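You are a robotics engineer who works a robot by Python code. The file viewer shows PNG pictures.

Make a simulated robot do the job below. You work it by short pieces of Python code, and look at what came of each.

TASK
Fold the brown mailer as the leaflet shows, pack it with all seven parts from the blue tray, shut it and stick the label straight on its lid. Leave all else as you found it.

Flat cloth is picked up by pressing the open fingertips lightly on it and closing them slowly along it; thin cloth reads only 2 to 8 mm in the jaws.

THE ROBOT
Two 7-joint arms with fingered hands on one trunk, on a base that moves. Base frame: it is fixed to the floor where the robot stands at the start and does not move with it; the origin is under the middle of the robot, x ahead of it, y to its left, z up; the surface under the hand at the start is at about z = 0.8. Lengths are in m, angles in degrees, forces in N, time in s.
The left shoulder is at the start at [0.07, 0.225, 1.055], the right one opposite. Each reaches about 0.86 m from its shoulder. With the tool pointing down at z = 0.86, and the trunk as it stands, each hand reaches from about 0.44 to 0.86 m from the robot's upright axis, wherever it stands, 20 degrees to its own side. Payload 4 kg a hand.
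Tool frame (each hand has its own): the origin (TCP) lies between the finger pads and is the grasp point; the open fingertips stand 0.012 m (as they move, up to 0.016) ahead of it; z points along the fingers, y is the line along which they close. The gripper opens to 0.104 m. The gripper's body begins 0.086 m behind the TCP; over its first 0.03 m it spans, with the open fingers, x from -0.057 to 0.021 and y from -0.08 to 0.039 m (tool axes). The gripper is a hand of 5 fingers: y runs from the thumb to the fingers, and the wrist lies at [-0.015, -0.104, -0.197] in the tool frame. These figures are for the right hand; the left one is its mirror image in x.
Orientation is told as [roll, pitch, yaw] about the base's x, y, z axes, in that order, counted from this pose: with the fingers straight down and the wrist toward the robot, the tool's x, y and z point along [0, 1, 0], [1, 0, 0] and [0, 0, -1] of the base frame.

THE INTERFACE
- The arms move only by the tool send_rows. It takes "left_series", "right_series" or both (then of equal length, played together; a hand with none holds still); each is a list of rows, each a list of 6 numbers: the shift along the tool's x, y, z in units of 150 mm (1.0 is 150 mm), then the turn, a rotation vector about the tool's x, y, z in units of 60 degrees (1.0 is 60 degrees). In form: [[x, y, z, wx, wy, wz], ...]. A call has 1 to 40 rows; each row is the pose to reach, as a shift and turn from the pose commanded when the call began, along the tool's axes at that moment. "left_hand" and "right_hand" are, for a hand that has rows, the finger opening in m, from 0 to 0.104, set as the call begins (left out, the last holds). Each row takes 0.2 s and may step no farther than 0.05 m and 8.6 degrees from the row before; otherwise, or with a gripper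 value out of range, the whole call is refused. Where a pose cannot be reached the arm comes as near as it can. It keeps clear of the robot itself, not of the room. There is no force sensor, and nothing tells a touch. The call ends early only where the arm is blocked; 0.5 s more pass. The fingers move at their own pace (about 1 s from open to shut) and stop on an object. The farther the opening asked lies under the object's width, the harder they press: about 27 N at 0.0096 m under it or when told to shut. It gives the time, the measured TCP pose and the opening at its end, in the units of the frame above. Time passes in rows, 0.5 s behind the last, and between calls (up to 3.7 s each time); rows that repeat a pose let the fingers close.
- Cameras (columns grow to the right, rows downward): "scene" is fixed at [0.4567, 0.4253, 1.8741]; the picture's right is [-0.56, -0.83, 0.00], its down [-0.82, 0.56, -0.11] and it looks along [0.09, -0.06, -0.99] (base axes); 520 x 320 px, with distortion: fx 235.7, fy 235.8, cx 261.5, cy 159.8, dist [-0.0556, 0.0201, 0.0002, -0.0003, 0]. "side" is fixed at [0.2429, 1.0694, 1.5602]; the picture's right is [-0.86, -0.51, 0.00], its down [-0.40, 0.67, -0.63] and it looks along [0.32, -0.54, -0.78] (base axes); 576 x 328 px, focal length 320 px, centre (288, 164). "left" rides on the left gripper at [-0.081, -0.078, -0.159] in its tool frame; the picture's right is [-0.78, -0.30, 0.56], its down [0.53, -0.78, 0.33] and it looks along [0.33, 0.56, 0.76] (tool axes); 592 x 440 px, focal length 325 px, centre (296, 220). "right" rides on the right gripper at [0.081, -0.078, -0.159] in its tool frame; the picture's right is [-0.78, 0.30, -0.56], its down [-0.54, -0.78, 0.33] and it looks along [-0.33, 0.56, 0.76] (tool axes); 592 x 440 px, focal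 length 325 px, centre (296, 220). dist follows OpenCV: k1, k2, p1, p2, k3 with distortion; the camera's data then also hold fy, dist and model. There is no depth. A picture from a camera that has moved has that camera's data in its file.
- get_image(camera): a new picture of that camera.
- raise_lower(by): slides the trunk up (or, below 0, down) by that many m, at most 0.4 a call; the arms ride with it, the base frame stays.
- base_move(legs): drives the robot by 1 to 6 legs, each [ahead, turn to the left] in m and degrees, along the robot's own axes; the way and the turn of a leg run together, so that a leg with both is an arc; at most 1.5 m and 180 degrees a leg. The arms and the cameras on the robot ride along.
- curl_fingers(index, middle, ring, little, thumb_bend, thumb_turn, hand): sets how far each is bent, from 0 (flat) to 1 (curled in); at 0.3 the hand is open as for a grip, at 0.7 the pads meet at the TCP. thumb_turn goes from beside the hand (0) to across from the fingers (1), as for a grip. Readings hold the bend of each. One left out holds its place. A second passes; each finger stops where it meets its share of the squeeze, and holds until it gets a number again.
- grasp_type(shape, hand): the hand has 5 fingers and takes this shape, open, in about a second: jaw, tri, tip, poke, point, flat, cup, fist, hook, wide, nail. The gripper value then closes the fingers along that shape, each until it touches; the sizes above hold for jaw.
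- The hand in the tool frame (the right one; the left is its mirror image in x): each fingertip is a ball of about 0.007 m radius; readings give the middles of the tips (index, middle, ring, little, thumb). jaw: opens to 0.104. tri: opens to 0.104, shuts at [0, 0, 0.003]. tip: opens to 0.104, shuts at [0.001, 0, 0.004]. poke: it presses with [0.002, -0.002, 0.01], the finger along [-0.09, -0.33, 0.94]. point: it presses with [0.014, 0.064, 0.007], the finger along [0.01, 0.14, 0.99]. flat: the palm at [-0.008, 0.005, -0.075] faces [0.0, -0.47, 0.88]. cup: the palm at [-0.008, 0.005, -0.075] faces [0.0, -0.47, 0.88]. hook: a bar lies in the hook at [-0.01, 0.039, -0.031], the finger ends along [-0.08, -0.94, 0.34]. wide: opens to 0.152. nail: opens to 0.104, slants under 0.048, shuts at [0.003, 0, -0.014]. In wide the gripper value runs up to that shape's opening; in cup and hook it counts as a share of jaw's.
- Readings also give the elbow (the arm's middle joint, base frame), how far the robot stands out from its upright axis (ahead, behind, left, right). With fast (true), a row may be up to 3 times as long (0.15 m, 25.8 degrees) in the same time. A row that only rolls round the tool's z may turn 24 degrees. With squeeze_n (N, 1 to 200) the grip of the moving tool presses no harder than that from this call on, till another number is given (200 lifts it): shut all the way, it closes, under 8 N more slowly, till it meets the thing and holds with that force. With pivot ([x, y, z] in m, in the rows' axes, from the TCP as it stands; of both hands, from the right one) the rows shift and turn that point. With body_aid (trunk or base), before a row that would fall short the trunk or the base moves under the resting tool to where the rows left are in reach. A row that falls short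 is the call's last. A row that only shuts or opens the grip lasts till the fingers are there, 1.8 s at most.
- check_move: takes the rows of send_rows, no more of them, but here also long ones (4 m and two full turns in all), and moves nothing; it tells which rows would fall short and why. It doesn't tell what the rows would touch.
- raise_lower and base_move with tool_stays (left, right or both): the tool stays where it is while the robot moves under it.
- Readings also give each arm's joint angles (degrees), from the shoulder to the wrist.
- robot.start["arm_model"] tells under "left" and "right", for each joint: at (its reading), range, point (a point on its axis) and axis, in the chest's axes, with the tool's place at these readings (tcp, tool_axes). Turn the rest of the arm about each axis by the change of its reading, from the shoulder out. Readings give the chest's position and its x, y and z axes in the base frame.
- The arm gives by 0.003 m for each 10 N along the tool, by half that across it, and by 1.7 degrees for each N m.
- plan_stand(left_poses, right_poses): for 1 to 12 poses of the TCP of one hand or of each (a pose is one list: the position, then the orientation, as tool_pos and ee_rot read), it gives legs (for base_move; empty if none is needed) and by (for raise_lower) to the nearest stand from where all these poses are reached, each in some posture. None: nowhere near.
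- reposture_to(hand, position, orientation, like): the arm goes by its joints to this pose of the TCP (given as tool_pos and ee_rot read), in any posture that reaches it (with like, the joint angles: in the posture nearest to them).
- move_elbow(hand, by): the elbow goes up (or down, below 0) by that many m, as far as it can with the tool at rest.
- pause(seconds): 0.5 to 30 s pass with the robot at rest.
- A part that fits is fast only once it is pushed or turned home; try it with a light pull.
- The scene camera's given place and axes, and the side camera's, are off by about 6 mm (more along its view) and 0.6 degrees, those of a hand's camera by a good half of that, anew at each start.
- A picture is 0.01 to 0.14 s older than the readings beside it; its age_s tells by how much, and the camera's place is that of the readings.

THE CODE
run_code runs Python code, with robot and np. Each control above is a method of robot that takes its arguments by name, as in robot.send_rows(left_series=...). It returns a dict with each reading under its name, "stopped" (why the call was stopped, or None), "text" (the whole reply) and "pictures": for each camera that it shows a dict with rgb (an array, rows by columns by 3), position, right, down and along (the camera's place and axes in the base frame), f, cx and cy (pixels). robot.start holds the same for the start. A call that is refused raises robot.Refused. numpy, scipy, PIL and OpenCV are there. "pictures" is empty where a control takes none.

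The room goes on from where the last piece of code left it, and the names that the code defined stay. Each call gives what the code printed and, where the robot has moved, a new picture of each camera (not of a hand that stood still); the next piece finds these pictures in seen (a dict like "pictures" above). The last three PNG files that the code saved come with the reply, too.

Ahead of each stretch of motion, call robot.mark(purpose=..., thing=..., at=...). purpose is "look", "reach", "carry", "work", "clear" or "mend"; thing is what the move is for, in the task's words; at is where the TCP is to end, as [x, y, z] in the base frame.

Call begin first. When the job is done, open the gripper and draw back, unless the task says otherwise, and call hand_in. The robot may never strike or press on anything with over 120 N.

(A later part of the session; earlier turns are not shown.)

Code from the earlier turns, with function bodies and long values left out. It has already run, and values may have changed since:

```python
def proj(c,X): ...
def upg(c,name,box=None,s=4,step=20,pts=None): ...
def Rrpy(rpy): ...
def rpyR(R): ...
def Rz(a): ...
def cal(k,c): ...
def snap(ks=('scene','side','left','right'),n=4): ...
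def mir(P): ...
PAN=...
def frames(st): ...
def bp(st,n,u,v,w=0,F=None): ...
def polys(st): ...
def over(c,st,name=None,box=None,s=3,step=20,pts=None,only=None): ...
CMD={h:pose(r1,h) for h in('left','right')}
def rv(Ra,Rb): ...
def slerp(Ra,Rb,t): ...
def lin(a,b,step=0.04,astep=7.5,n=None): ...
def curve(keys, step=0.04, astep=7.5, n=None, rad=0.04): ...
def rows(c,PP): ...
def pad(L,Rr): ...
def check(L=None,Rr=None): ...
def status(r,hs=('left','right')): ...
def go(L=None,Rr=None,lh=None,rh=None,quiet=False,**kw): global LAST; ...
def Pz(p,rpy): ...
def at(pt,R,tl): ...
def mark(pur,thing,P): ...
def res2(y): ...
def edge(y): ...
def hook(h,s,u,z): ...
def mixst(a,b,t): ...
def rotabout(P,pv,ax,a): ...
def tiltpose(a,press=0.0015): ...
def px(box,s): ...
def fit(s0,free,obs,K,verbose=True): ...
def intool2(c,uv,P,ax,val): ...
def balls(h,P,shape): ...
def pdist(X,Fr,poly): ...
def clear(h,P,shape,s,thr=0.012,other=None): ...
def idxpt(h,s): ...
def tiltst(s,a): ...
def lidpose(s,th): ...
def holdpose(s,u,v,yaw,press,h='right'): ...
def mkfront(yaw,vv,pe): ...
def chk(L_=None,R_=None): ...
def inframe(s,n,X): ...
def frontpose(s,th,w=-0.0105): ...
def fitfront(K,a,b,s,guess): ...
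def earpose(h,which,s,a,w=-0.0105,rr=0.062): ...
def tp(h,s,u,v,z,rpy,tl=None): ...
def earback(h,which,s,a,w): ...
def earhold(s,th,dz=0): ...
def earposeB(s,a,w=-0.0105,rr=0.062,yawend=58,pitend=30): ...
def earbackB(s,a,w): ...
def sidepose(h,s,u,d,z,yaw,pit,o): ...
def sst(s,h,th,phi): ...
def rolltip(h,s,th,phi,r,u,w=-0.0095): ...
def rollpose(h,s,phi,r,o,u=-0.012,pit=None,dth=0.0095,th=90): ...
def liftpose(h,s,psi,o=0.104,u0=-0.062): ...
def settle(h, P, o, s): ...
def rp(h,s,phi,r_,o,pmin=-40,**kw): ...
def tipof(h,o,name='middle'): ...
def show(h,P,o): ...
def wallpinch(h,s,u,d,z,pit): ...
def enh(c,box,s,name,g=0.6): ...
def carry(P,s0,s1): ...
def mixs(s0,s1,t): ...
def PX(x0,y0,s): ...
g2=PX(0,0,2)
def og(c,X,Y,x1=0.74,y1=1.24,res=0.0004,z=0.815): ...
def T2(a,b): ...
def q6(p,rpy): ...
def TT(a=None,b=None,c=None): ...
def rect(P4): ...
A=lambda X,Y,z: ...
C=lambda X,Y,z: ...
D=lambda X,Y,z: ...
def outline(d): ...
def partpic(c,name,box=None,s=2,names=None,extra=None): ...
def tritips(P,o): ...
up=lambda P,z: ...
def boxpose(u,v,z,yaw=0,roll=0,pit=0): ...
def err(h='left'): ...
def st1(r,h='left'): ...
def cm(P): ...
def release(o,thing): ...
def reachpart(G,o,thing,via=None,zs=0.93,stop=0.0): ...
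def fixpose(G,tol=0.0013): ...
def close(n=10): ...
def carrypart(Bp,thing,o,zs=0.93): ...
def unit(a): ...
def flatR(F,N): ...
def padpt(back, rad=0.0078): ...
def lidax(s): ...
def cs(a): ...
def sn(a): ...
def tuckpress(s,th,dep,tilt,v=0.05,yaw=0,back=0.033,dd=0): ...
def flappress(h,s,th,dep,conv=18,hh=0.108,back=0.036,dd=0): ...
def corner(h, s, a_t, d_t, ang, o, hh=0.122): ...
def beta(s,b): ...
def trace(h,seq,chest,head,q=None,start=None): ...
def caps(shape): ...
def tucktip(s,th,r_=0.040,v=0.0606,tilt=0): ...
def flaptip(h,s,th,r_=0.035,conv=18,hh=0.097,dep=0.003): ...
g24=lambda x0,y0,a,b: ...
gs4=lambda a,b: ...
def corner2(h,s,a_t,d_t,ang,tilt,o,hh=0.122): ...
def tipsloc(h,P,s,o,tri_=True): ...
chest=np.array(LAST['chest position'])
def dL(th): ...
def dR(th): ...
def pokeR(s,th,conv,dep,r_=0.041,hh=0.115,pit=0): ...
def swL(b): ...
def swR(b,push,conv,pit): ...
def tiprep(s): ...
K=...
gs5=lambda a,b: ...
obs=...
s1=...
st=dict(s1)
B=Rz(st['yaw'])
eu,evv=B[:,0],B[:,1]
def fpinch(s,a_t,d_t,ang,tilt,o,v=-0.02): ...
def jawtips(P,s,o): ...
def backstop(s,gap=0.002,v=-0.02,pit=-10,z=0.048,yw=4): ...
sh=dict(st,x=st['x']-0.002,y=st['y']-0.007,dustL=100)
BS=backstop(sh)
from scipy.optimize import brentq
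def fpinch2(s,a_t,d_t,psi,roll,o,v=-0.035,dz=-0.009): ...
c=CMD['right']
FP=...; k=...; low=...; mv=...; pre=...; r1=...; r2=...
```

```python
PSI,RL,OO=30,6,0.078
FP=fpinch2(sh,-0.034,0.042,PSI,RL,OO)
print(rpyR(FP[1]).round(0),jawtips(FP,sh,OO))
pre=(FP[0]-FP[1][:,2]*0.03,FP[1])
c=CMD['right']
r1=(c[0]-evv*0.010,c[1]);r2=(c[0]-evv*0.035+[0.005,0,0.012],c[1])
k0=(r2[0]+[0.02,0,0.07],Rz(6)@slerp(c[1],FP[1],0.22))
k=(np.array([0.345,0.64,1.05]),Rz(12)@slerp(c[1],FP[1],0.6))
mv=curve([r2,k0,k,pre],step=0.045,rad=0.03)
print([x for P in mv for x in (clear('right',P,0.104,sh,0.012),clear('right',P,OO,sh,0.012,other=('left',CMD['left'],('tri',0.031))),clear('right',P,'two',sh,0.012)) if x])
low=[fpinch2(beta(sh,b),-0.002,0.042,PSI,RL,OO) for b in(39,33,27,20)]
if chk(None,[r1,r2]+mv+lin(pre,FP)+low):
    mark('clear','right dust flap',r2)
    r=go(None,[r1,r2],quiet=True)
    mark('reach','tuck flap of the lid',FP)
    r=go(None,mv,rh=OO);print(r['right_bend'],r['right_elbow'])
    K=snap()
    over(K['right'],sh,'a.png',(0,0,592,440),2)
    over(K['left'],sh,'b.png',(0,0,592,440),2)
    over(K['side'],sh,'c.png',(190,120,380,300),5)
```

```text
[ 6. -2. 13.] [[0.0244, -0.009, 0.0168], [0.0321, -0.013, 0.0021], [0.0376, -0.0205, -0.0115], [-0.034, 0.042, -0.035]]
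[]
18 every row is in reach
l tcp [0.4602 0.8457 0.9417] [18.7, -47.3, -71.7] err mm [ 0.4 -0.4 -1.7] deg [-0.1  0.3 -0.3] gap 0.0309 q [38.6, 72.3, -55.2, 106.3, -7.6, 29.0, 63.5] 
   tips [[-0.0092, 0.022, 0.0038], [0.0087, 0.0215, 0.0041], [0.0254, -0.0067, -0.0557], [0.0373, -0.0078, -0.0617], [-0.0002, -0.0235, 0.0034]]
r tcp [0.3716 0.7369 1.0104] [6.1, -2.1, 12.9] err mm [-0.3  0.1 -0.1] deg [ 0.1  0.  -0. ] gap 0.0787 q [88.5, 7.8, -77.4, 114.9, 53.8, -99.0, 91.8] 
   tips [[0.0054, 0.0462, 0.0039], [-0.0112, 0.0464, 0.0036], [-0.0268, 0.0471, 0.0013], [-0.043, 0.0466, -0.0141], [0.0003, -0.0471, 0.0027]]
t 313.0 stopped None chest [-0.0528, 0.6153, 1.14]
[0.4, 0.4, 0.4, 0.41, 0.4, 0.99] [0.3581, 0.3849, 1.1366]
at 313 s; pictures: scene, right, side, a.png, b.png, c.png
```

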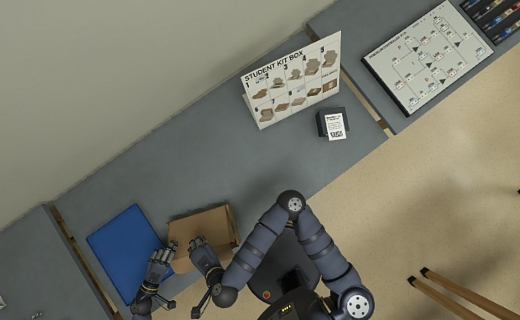

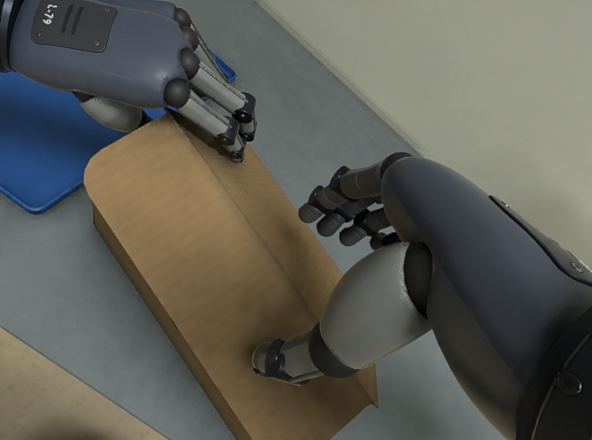

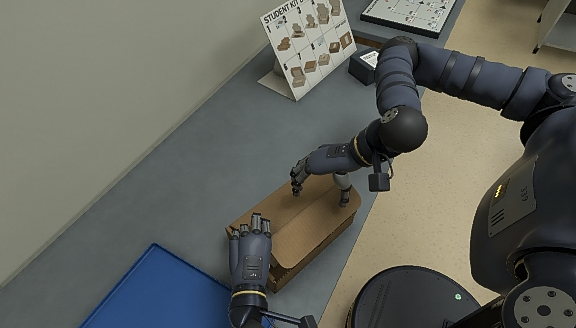

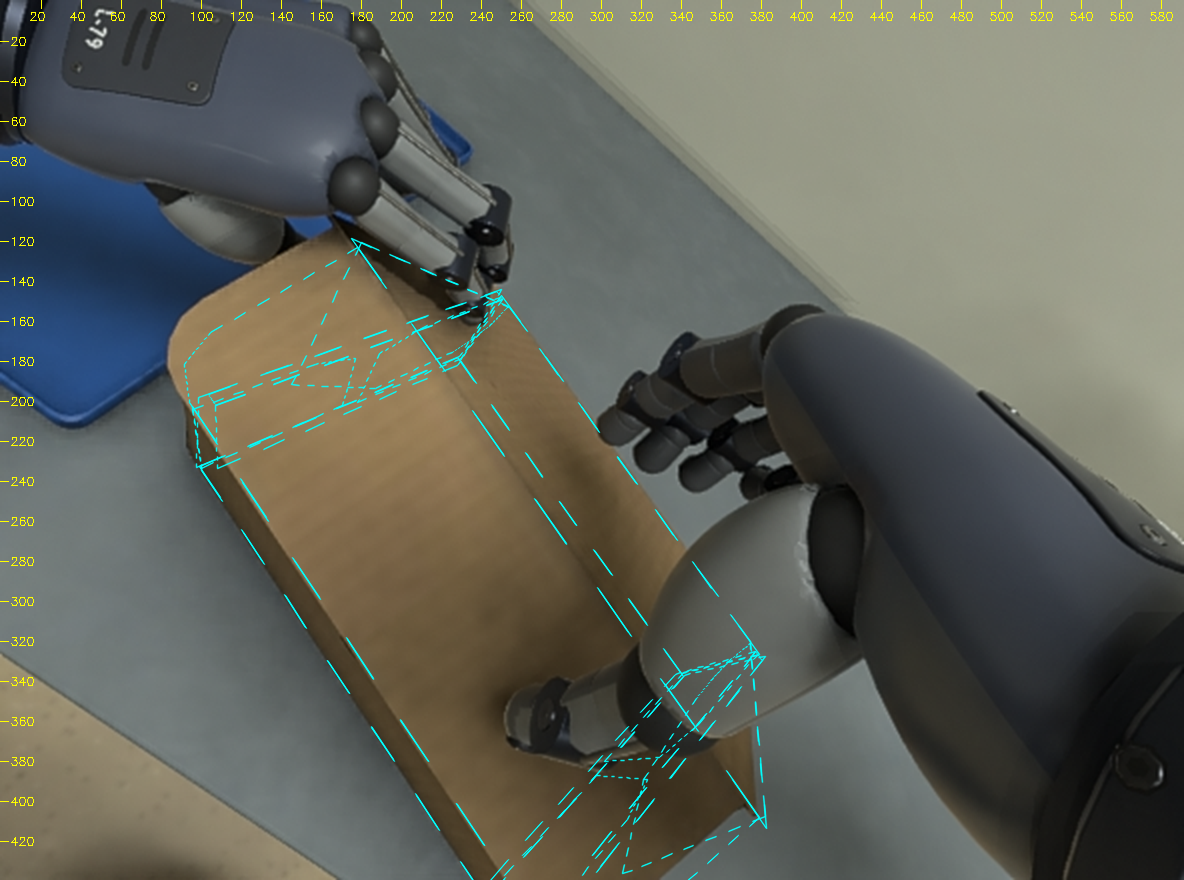

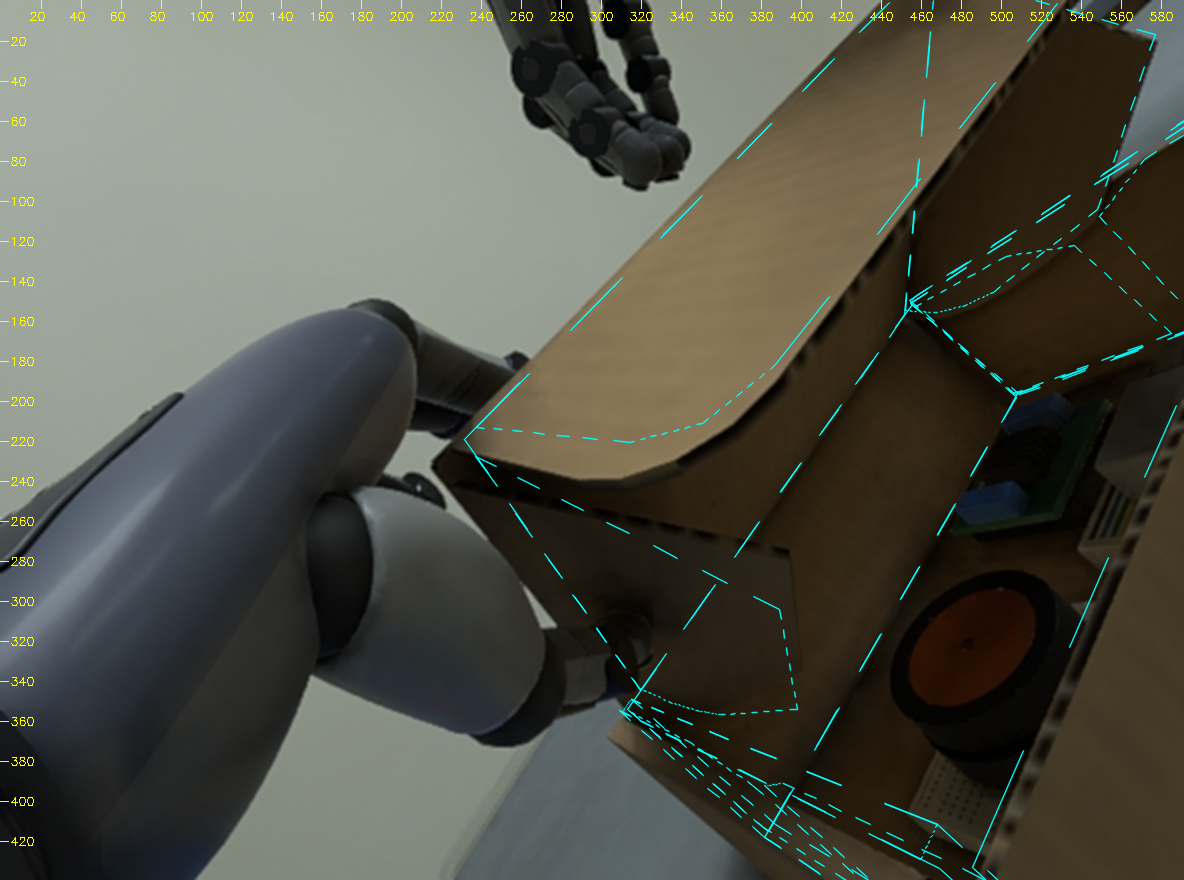

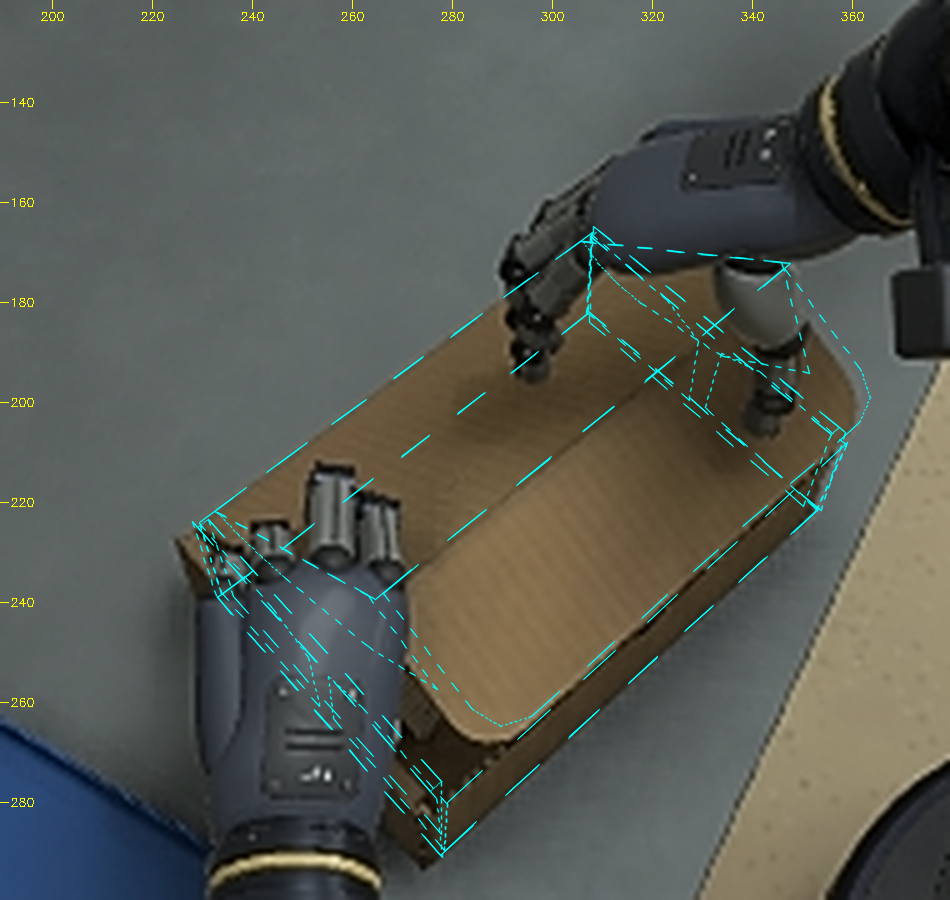

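```python
FP=fpinch2(st,-0.033,0.043,PSI,RL,OO,v=-0.04,dz=-0.007)
print(jawtips(FP,st,OO),clear('right',FP,OO,st,0.012,other=('left',CMD['left'],('tri',0.031))))
BS=backstop(st,gap=0.003,v=-0.035,pit=-8)
c=CMD['left']
l1=(c[0]+evv*0.02+[0,0,0.012],c[1])
l2=(c[0]+evv*0.035+eu*0.03+[0,0,0.06],slerp(c[1],BS[1],0.25))
l3=(bp(st,'base',0.115,0.05,0.16),slerp(c[1],BS[1],0.85))
l4=(BS[0]+eu*0.012+[0,0,0.05],BS[1])
mv=[l1]+curve([l1,l2,l3,l4,(BS[0]+eu*0.005,BS[1])],step=0.045,rad=0.04)+[BS]
for P in mv: print(P[0].round(3),rpyR(P[1]).round(0),clear('left',P,('tri',0.04),dict(st,dustL=89),0.01),'|',clear('left',P,('tri',0.085),dict(st,dustL=89),0.01,other=('right',FP,OO)))
print(chk(mv,lin(CMD['right'],FP,n=2)))
```

```text
[[0.0262, -0.007, 0.0118], [0.0339, -0.011, -0.0029], [0.0394, -0.0184, -0.0165], [-0.033, 0.043, -0.04]] index-lid- -4, middle-lid- -0, ring-lid- 7, thumb-tuck- 0
[0.466 0.865 0.955] [ 19. -47. -72.] index-lid- 10, thumb-dustL- 10 | 
[0.482 0.868 0.979] [ 18. -42. -76.]  | 
[0.497 0.863 0.994] [ 16. -37. -79.]  | 
[0.51  0.846 0.995] [ 14. -32. -83.]  | 
[0.522 0.823 0.987] [ 12. -27. -87.]  | 
[0.534 0.799 0.979] [  9. -22. -91.]  | 
[0.545 0.774 0.97 ] [  6. -17. -95.]  | 
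[0.55  0.741 0.953] [  4. -12. -99.]  | 
[0.542 0.706 0.927] [   2.  -10. -101.]  | 
[0.533 0.678 0.896] [   0.   -8. -103.]  | 
[0.527 0.676 0.853] [   0.   -8. -103.] index-back- 7, thumb-back- 5, index-lid- 7, thumb-lid- 5 | index-back- 9, thumb-back- 6, index-lid- 9, thumb-lid- 6
[0.522 0.678 0.853] [   0.   -8. -103.] index-back- 2, thumb-back- 1, index-lid- 3, thumb-lid- 1 | index-back- 4, thumb-back- 2, index-lid- 4, thumb-lid- 2
12 every row is in reach
True
at 313 s; pictures: scene, side
```

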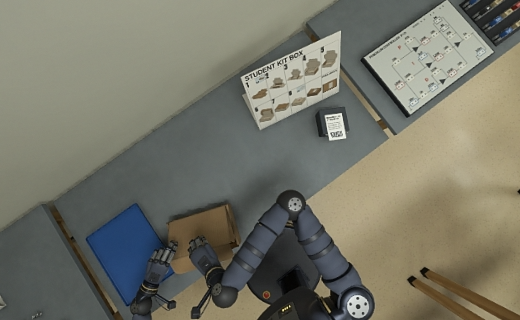

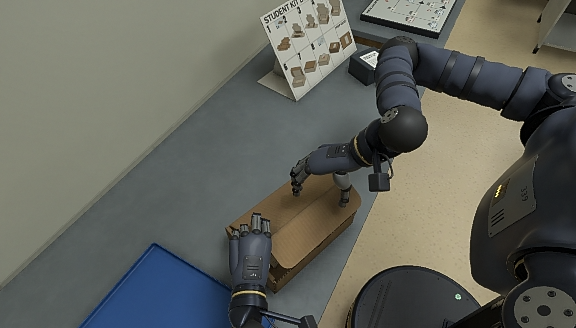

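```python
FP=fpinch2(st,-0.033,0.044,PSI,RL,OO,v=-0.04,dz=-0.004)
mark('reach','tuck flap of the lid',FP)
r=go(None,lin(CMD['right'],FP,n=2),quiet=True)
mark('reach','back wall of the mailer',BS)
r=go(mv[:-1],None,lh=0.08);print(r['left_elbow'])
K=snap()
sx=dict(st,dustL=89)
over(K['right'],sx,'a.png',(0,0,592,440),2)
over(K['left'],sx,'b.png',(0,0,592,440),2)
over(K['side'],sx,'c.png',(190,120,380,300),5)
```

```text
l tcp [0.5265 0.675  0.8502] [0.2, -8.1, -103.2] err mm [-0.1 -1.1 -2.8] deg [-0.1 -0.2 -0.1] gap 0.0791 q [77.0, 21.0, -85.9, 58.5, -55.5, 70.0, 100.5] 
   tips [[-0.0091, 0.0468, 0.0043], [0.0084, 0.046, 0.0043], [0.0254, -0.0067, -0.0557], [0.0373, -0.0078, -0.0617], [0.0002, -0.048, 0.0028]]
r tcp [0.3722 0.7411 0.9799] [6.1, 0.1, 12.7] err mm [-0.3 -1.4  3.3] deg [ 0.1 -0.2 -0.2] gap 0.0792 q [85.9, 7.2, -80.5, 113.2, 52.3, -96.5, 92.5] 
   tips [[0.0054, 0.0462, 0.0039], [-0.0112, 0.0464, 0.0036], [-0.0268, 0.0471, 0.0013], [-0.043, 0.0466, -0.0141], [0.0003, -0.0471, 0.0027]]
t 316.9 stopped None chest [-0.0539, 0.6144, 1.1405]
[0.3078, 0.9607, 1.0723]
at 317 s; pictures: scene, right, left, side, a.png, b.png, c.png
```

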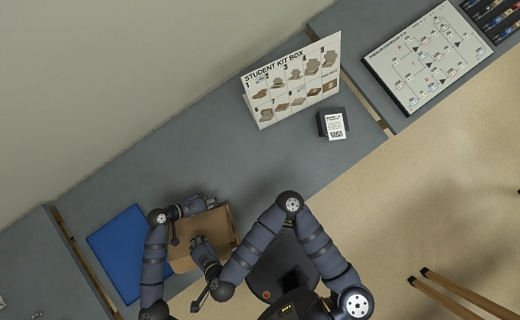

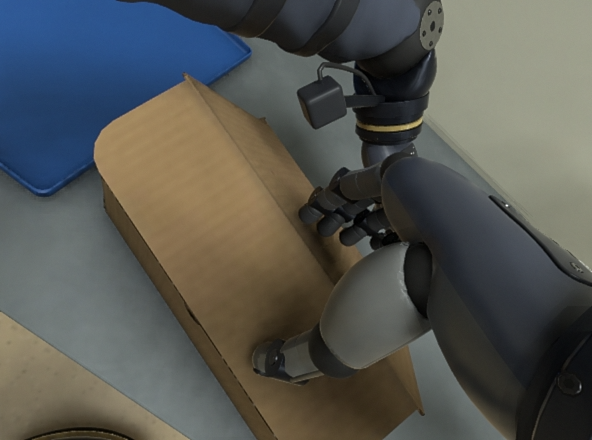

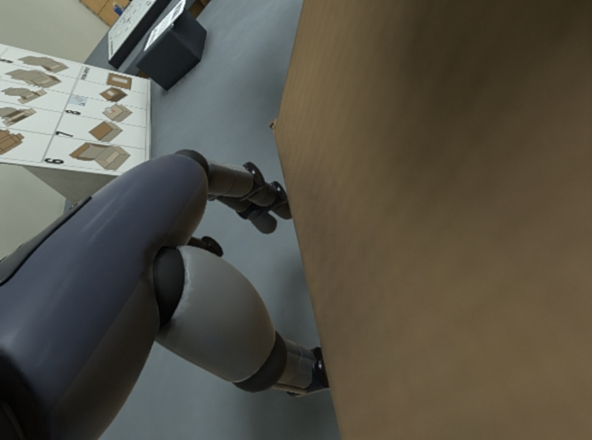

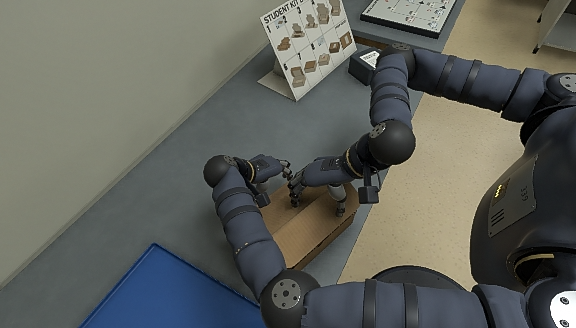

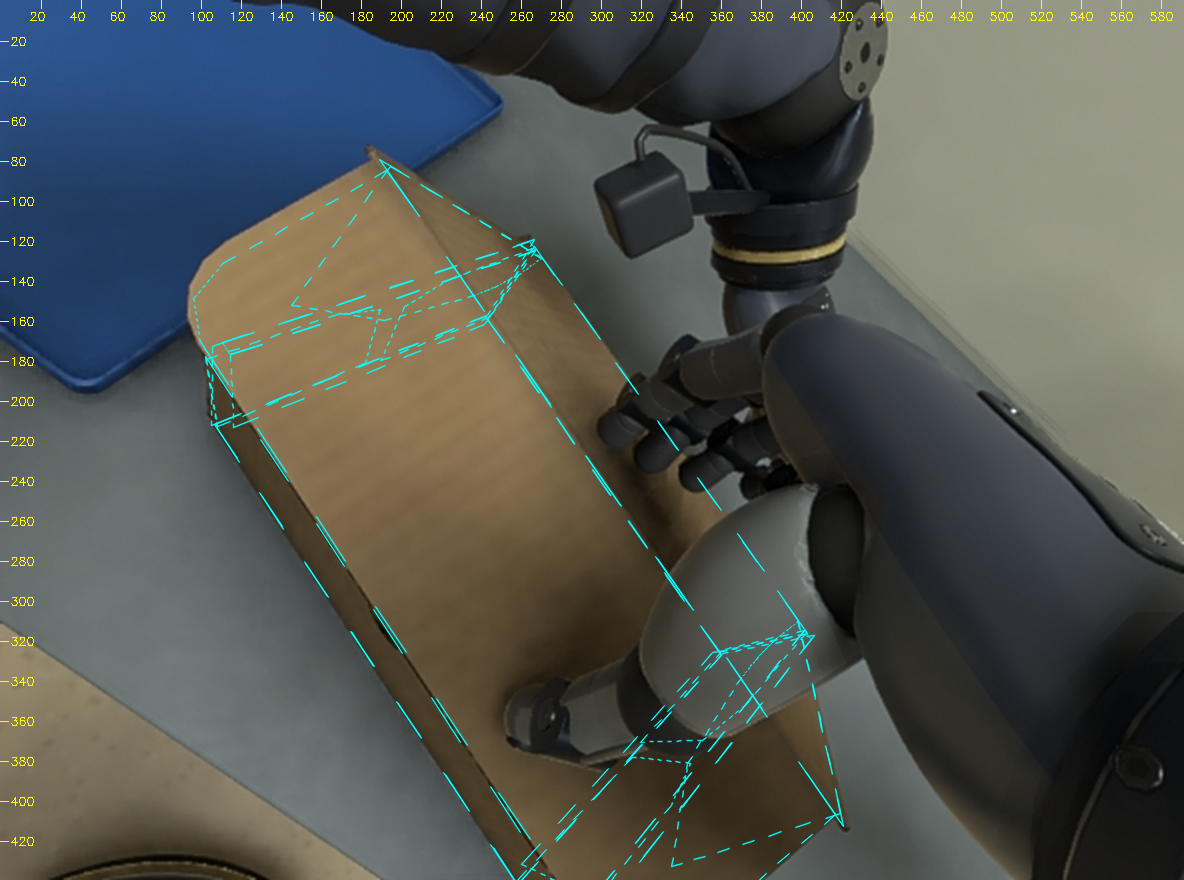

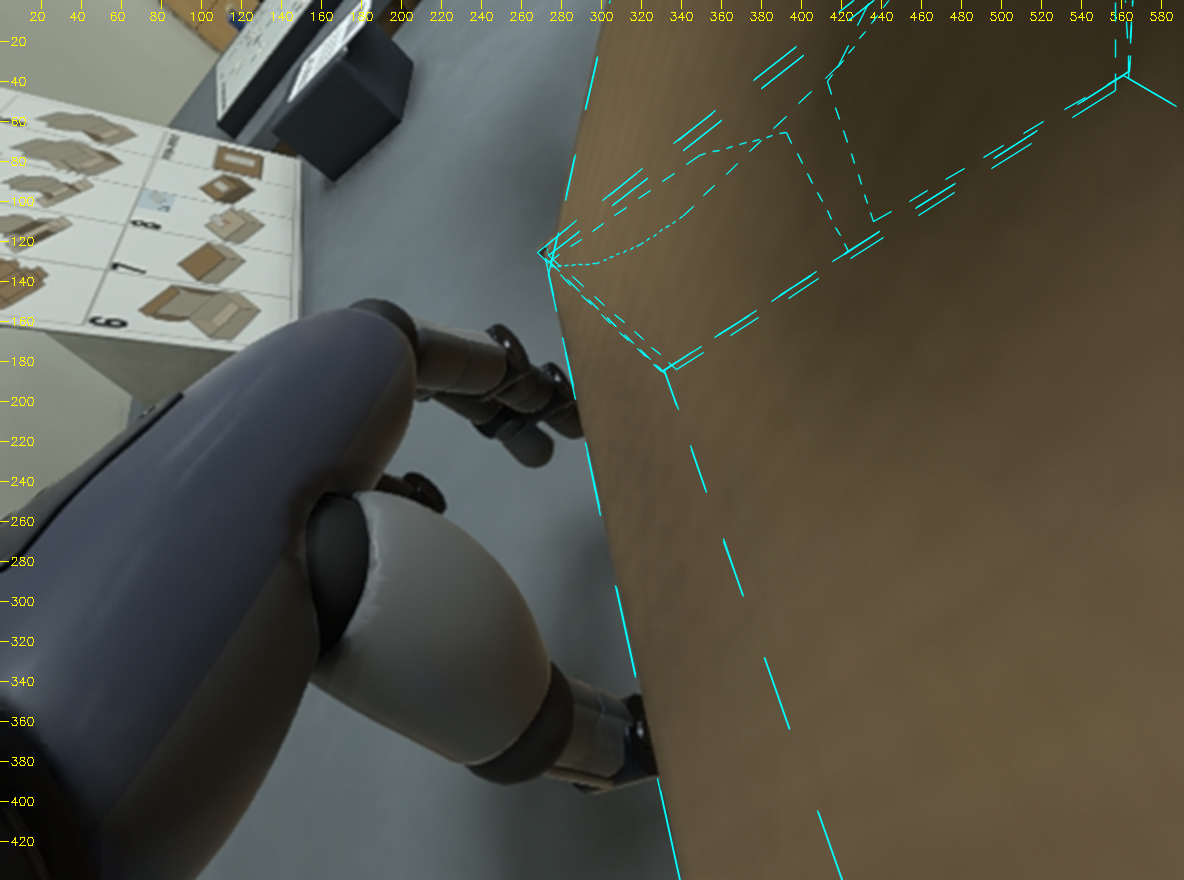

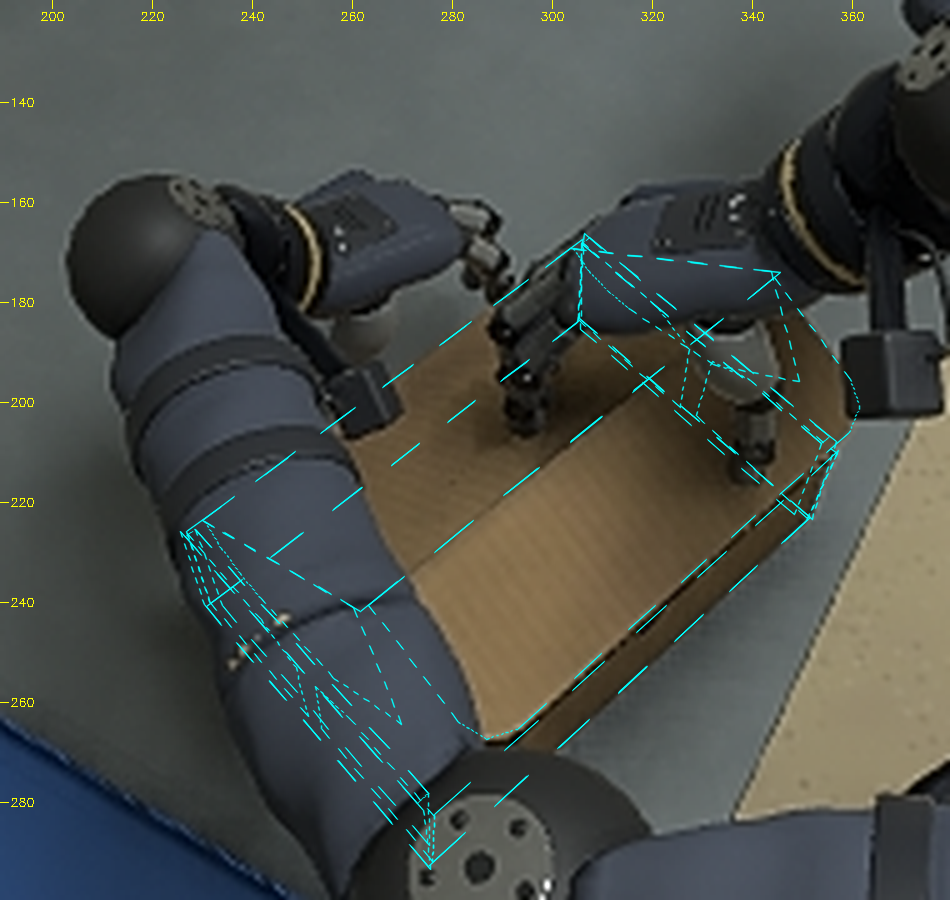

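```python
BS2=(BS[0]-eu*0.002+[0,0,0.002],BS[1])
pr=[fpinch2(beta(st,b),a,d,PSI,RL,OO,v=-0.04,dz=-0.005) for b,a,d in((38,-0.029,0.044),(36,-0.017,0.044),(33,-0.005,0.043),(29,0.006,0.043))]
pl=[BS2]*4
for P in pr: print(P[0].round(3),rpyR(P[1]).round(0),clear('right',P,OO,dict(beta(st,25),tuck=100),-1,other=('left',BS2,('tri',0.08))))
assert chk(pl,pr)
mark('work','tuck flap of the lid',pr[-1])
r=go(pl,pr)
K=snap()
sx=dict(beta(st,29),dustL=89,tuck=104)
over(K['right'],sx,'a.png',(0,0,592,440),2)
over(K['left'],sx,'b.png',(0,0,592,440),2)
over(K['side'],sx,'c.png',(190,120,380,300),5)
```

```text
[0.374 0.742 0.972] [ 6. -1. 13.] 
[0.38 0.74 0.96] [ 6. -3. 13.] 
[0.387 0.738 0.946] [ 6. -5. 13.] 
[0.392 0.736 0.932] [ 6. -8. 13.] 
4 every row is in reach
l tcp [0.5193 0.6769 0.8543] [0.2, -8.1, -103.1] err mm [-0.6 -1.2 -0.7] deg [-0.1 -0.2  0. ] gap 0.0791 q [77.1, 22.5, -86.0, 61.3, -55.7, 69.3, 101.7] 
   tips [[-0.0076, 0.0465, 0.004], [0.0084, 0.046, 0.0043], [0.0254, -0.0067, -0.0557], [0.0373, -0.0078, -0.0617], [0.0002, -0.048, 0.0028]]
r tcp [0.3884 0.7369 0.9347] [6.3, -8.1, 12.8] err mm [-3.6  0.8  3. ] deg [ 0.3 -0.1 -0.1] gap 0.0774 q [81.7, 9.8, -88.4, 116.9, 37.3, -92.6, 96.0] 
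   tips [[0.0064, 0.0469, 0.0033], [-0.0112, 0.0464, 0.0036], [-0.0268, 0.0471, 0.0013], [-0.043, 0.0466, -0.0141], [0.0024, -0.05, 0.0027]]
t 318.1 stopped None chest [-0.054, 0.6154, 1.1411]
at 318 s; pictures: scene, right, left, side, a.png, b.png, c.png
```

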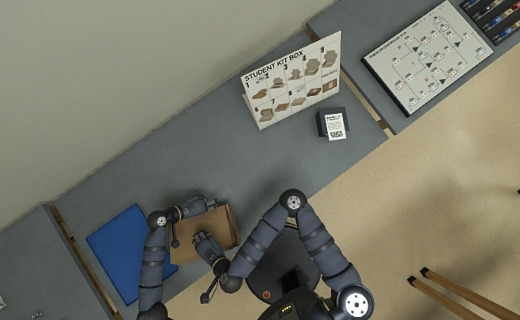

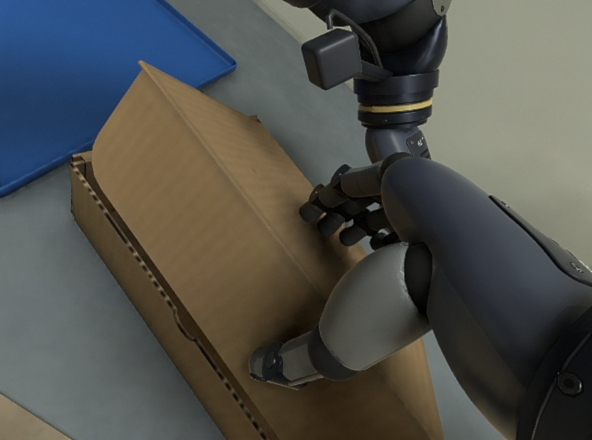

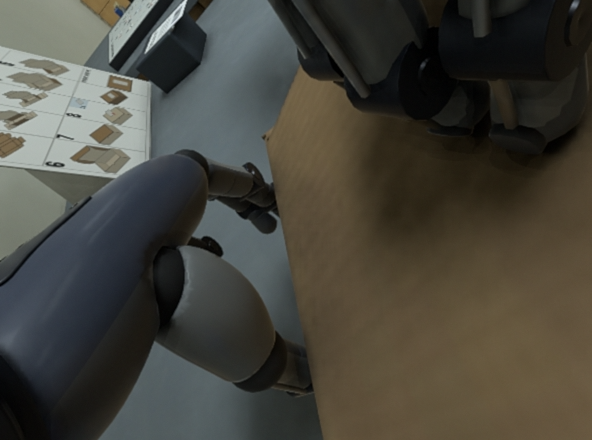

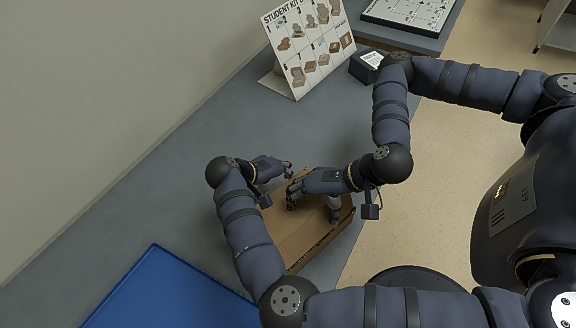

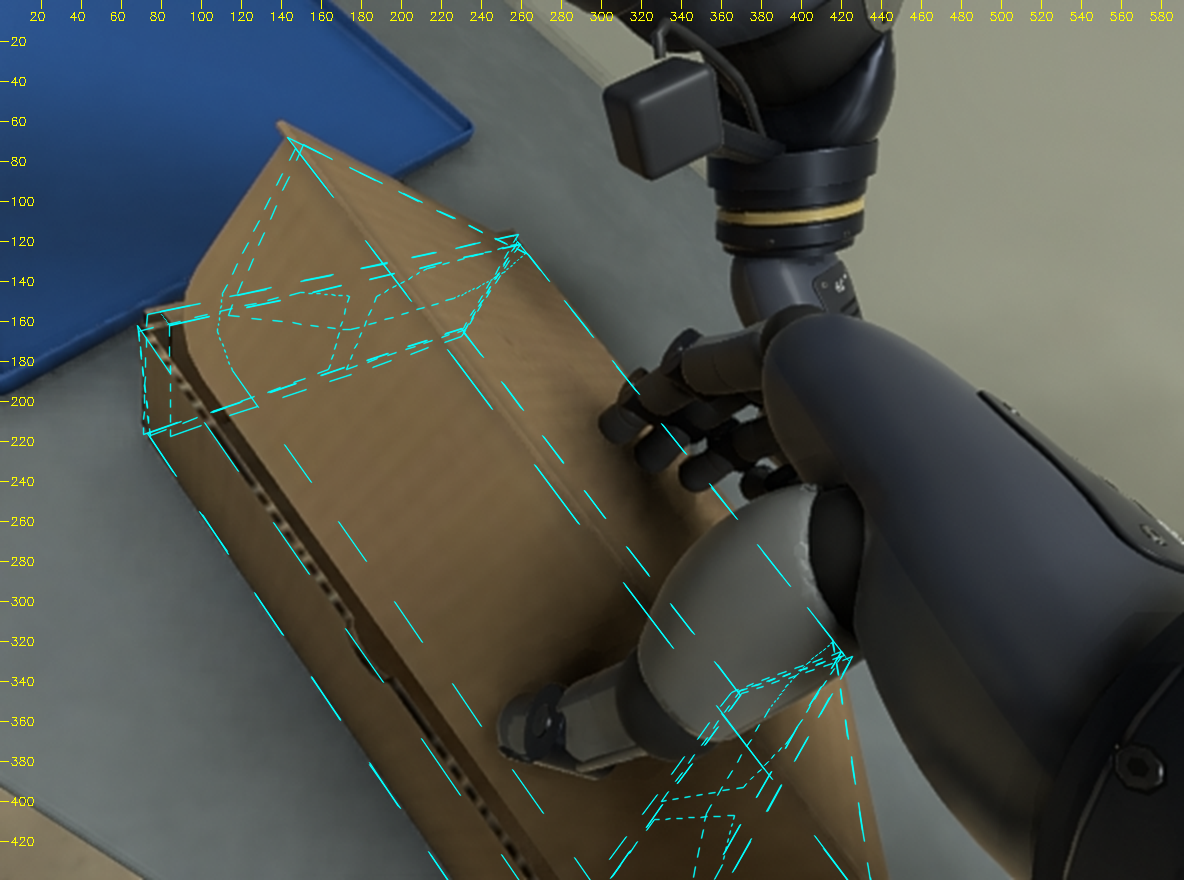

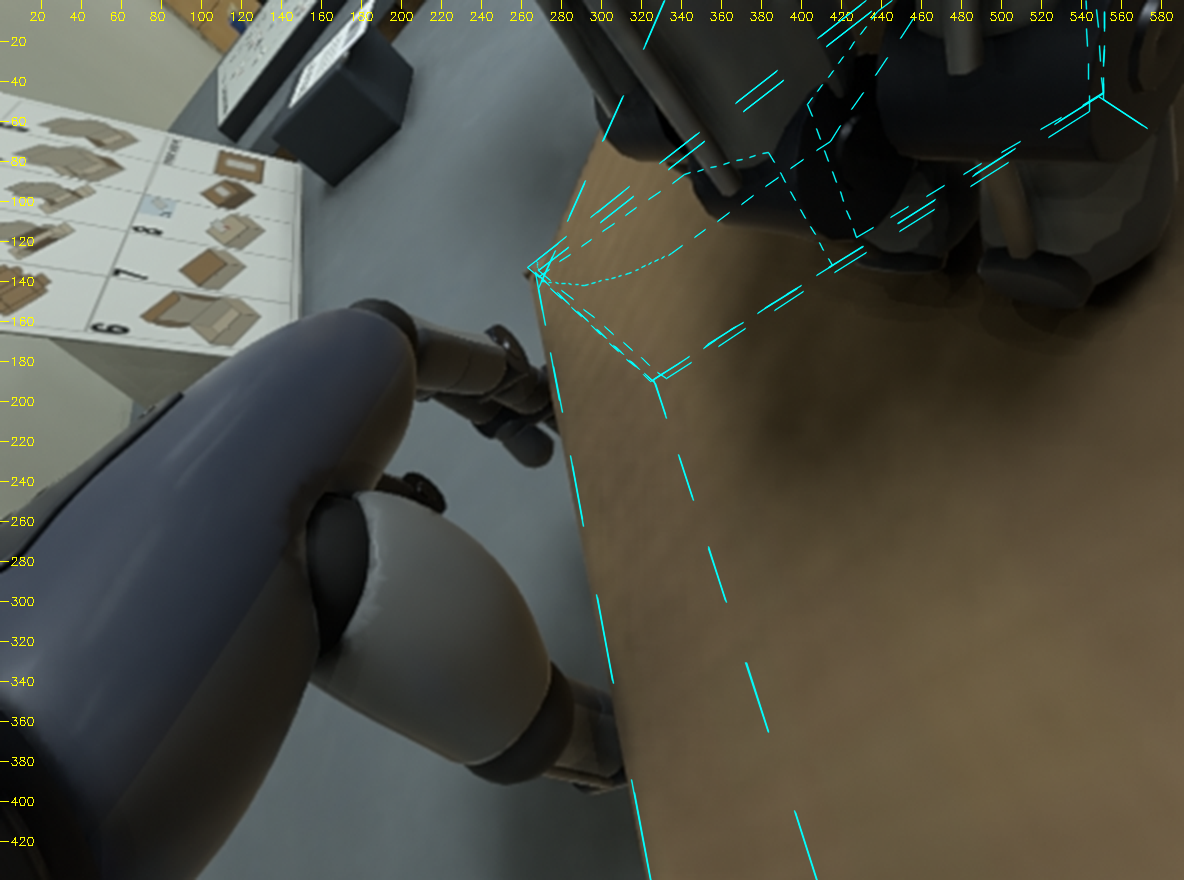

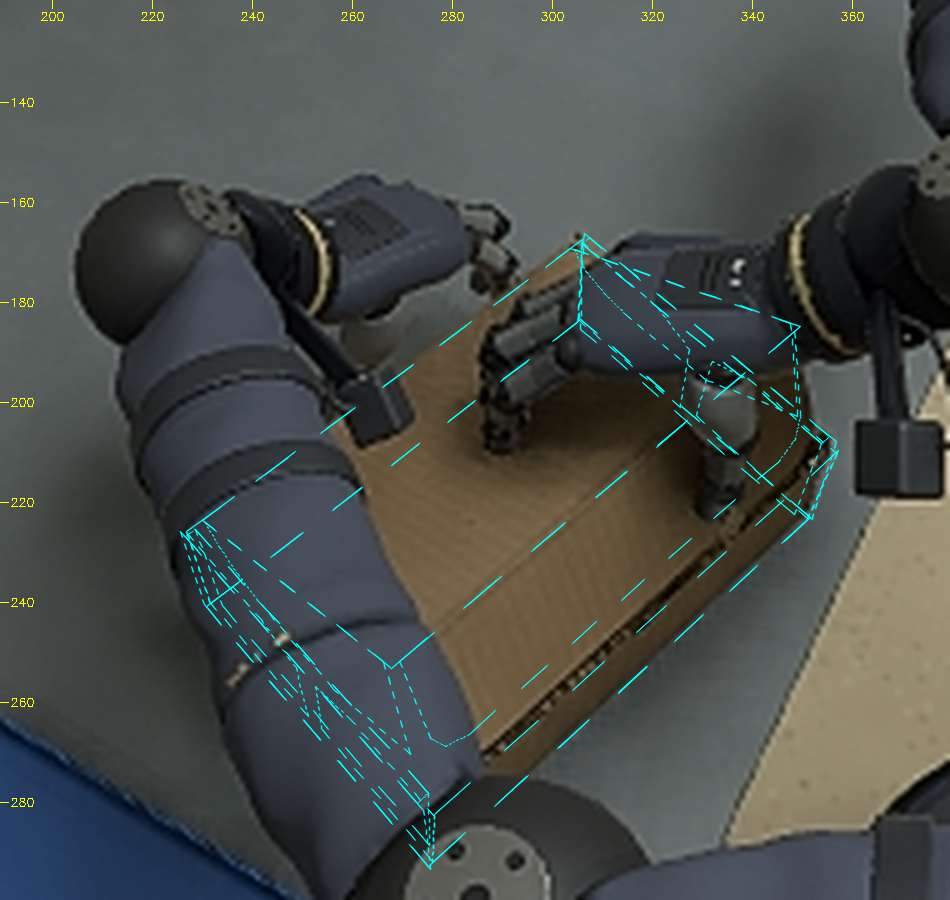

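```python
K16=K
upg(K['right'],'a.png',(50,40,300,440),4)
print([proj(K['right'],bp(dict(beta(st,29),tuck=92),n,u,v)).round(1) for n,u,v in[('lid',0.331,0.123),('tuck',0.404,0.099),('tuck',0.404,-0.05),('front',-0.164,0.13),('front',-0.164,-0.05),('front',-0.164,0.0)]])
```

```text
[array([140.9,  65.1]), array([ 92.7, 186.2]), array([237.8, 396.2]), array([ 68.2, 162.1]), array([229.7, 397.1]), array([181.4, 326.9])]
at 318 s; pictures: a.png
```

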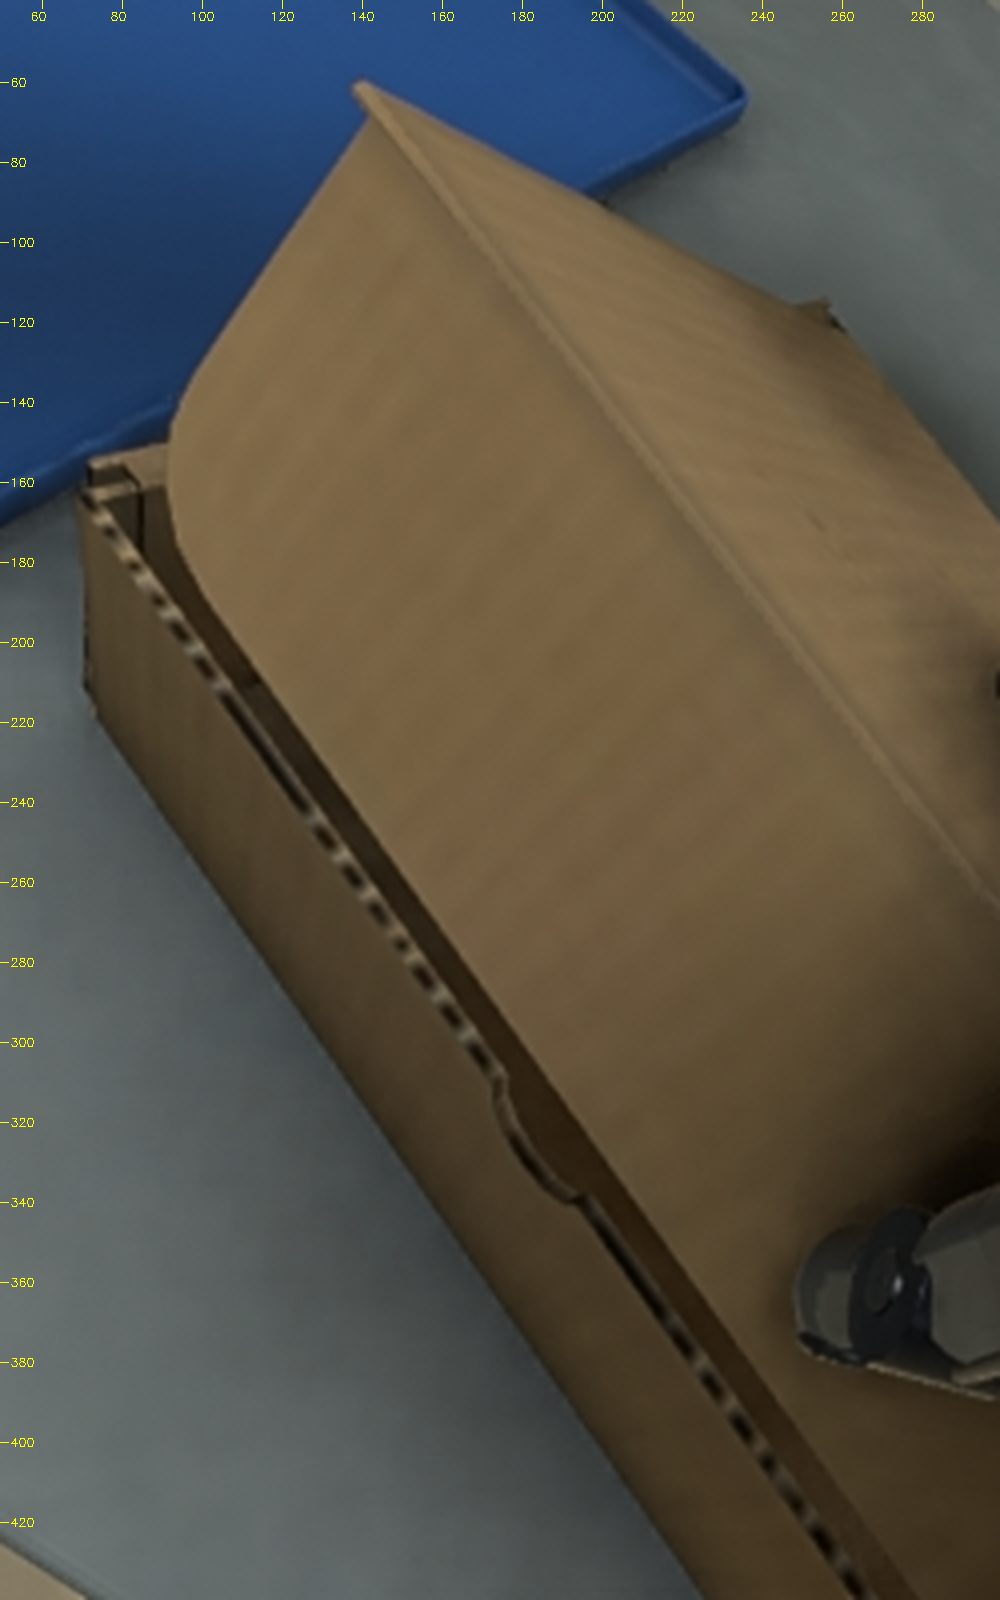

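```python
pr=[fpinch2(beta(st,b),a,d,PSI,RL,OO,v=-0.04,dz=-0.005) for b,a,d in((28,0.015,0.043),(25,0.017,0.043),(21,0.017,0.043),(18,0.016,0.043))]
for P,b in zip(pr,(28,25,21,18)): print(P[0].round(3),rpyR(P[1]).round(0),clear('right',P,OO,dict(beta(st,b),tuck=114),0.008,other=('left',BS2,('tri',0.08))))
assert chk(None,pr)
mark('work','tuck flap of the lid',pr[-1])
r=go(None,pr)
K=snap()
sx=dict(beta(st,18),dustL=89,tuck=102)
over(K['right'],sx,'a.png',(0,0,592,440),2)
over(K['side'],sx,'c.png',(190,120,380,300),5)
```

```text
[0.399 0.734 0.925] [ 6. -9. 13.] index-lid- -6, middle-lid- -4, ring-lid- 2, thumb-lid- -12, thumb-tuck- -12
[0.399 0.734 0.918] [  6. -11.  13.] index-lid- -6, middle-lid- -4, ring-lid- 2, thumb-lid- -14, thumb-tuck- -14
[0.397 0.734 0.91 ] [  6. -14.  13.] index-lid- -6, middle-lid- -5, ring-lid- 0, thumb-lid- -15, thumb-tuck- -15
[0.395 0.734 0.904] [  6. -17.  13.] index-lid- -6, middle-lid- -5, ring-lid- -0, thumb-lid- -15, thumb-tuck- -14
4 every row is in reach
l tcp [0.5202 0.6777 0.8545] [-0.1, -8.0, -103.1] err mm [ 0.3 -0.4 -0.5] deg [ 0.   0.1 -0. ] gap 0.0815 q [77.1, 22.3, -86.0, 61.0, -55.7, 69.3, 101.6] 
   tips [[-0.0076, 0.0465, 0.004], [0.0084, 0.046, 0.0043], [0.0254, -0.0067, -0.0557], [0.0373, -0.0078, -0.0617], [0.0007, -0.049, 0.0031]]
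r tcp [0.3908 0.7361 0.9063] [6.2, -17.1, 13.1] err mm [-3.7  1.8  2.5] deg [ 0.3 -0.3  0.2] gap 0.0779 q [78.8, 10.0, -96.6, 119.3, 22.0, -92.1, 101.2] 
   tips [[0.0066, 0.0465, 0.004], [-0.0103, 0.0455, 0.0029], [-0.0268, 0.0471, 0.0013], [-0.043, 0.0466, -0.0141], [-0.0014, -0.0471, 0.0026]]
t 319.5 stopped None chest [-0.0543, 0.6152, 1.143]
at 319 s; pictures: scene, right, side, a.png, c.png
```

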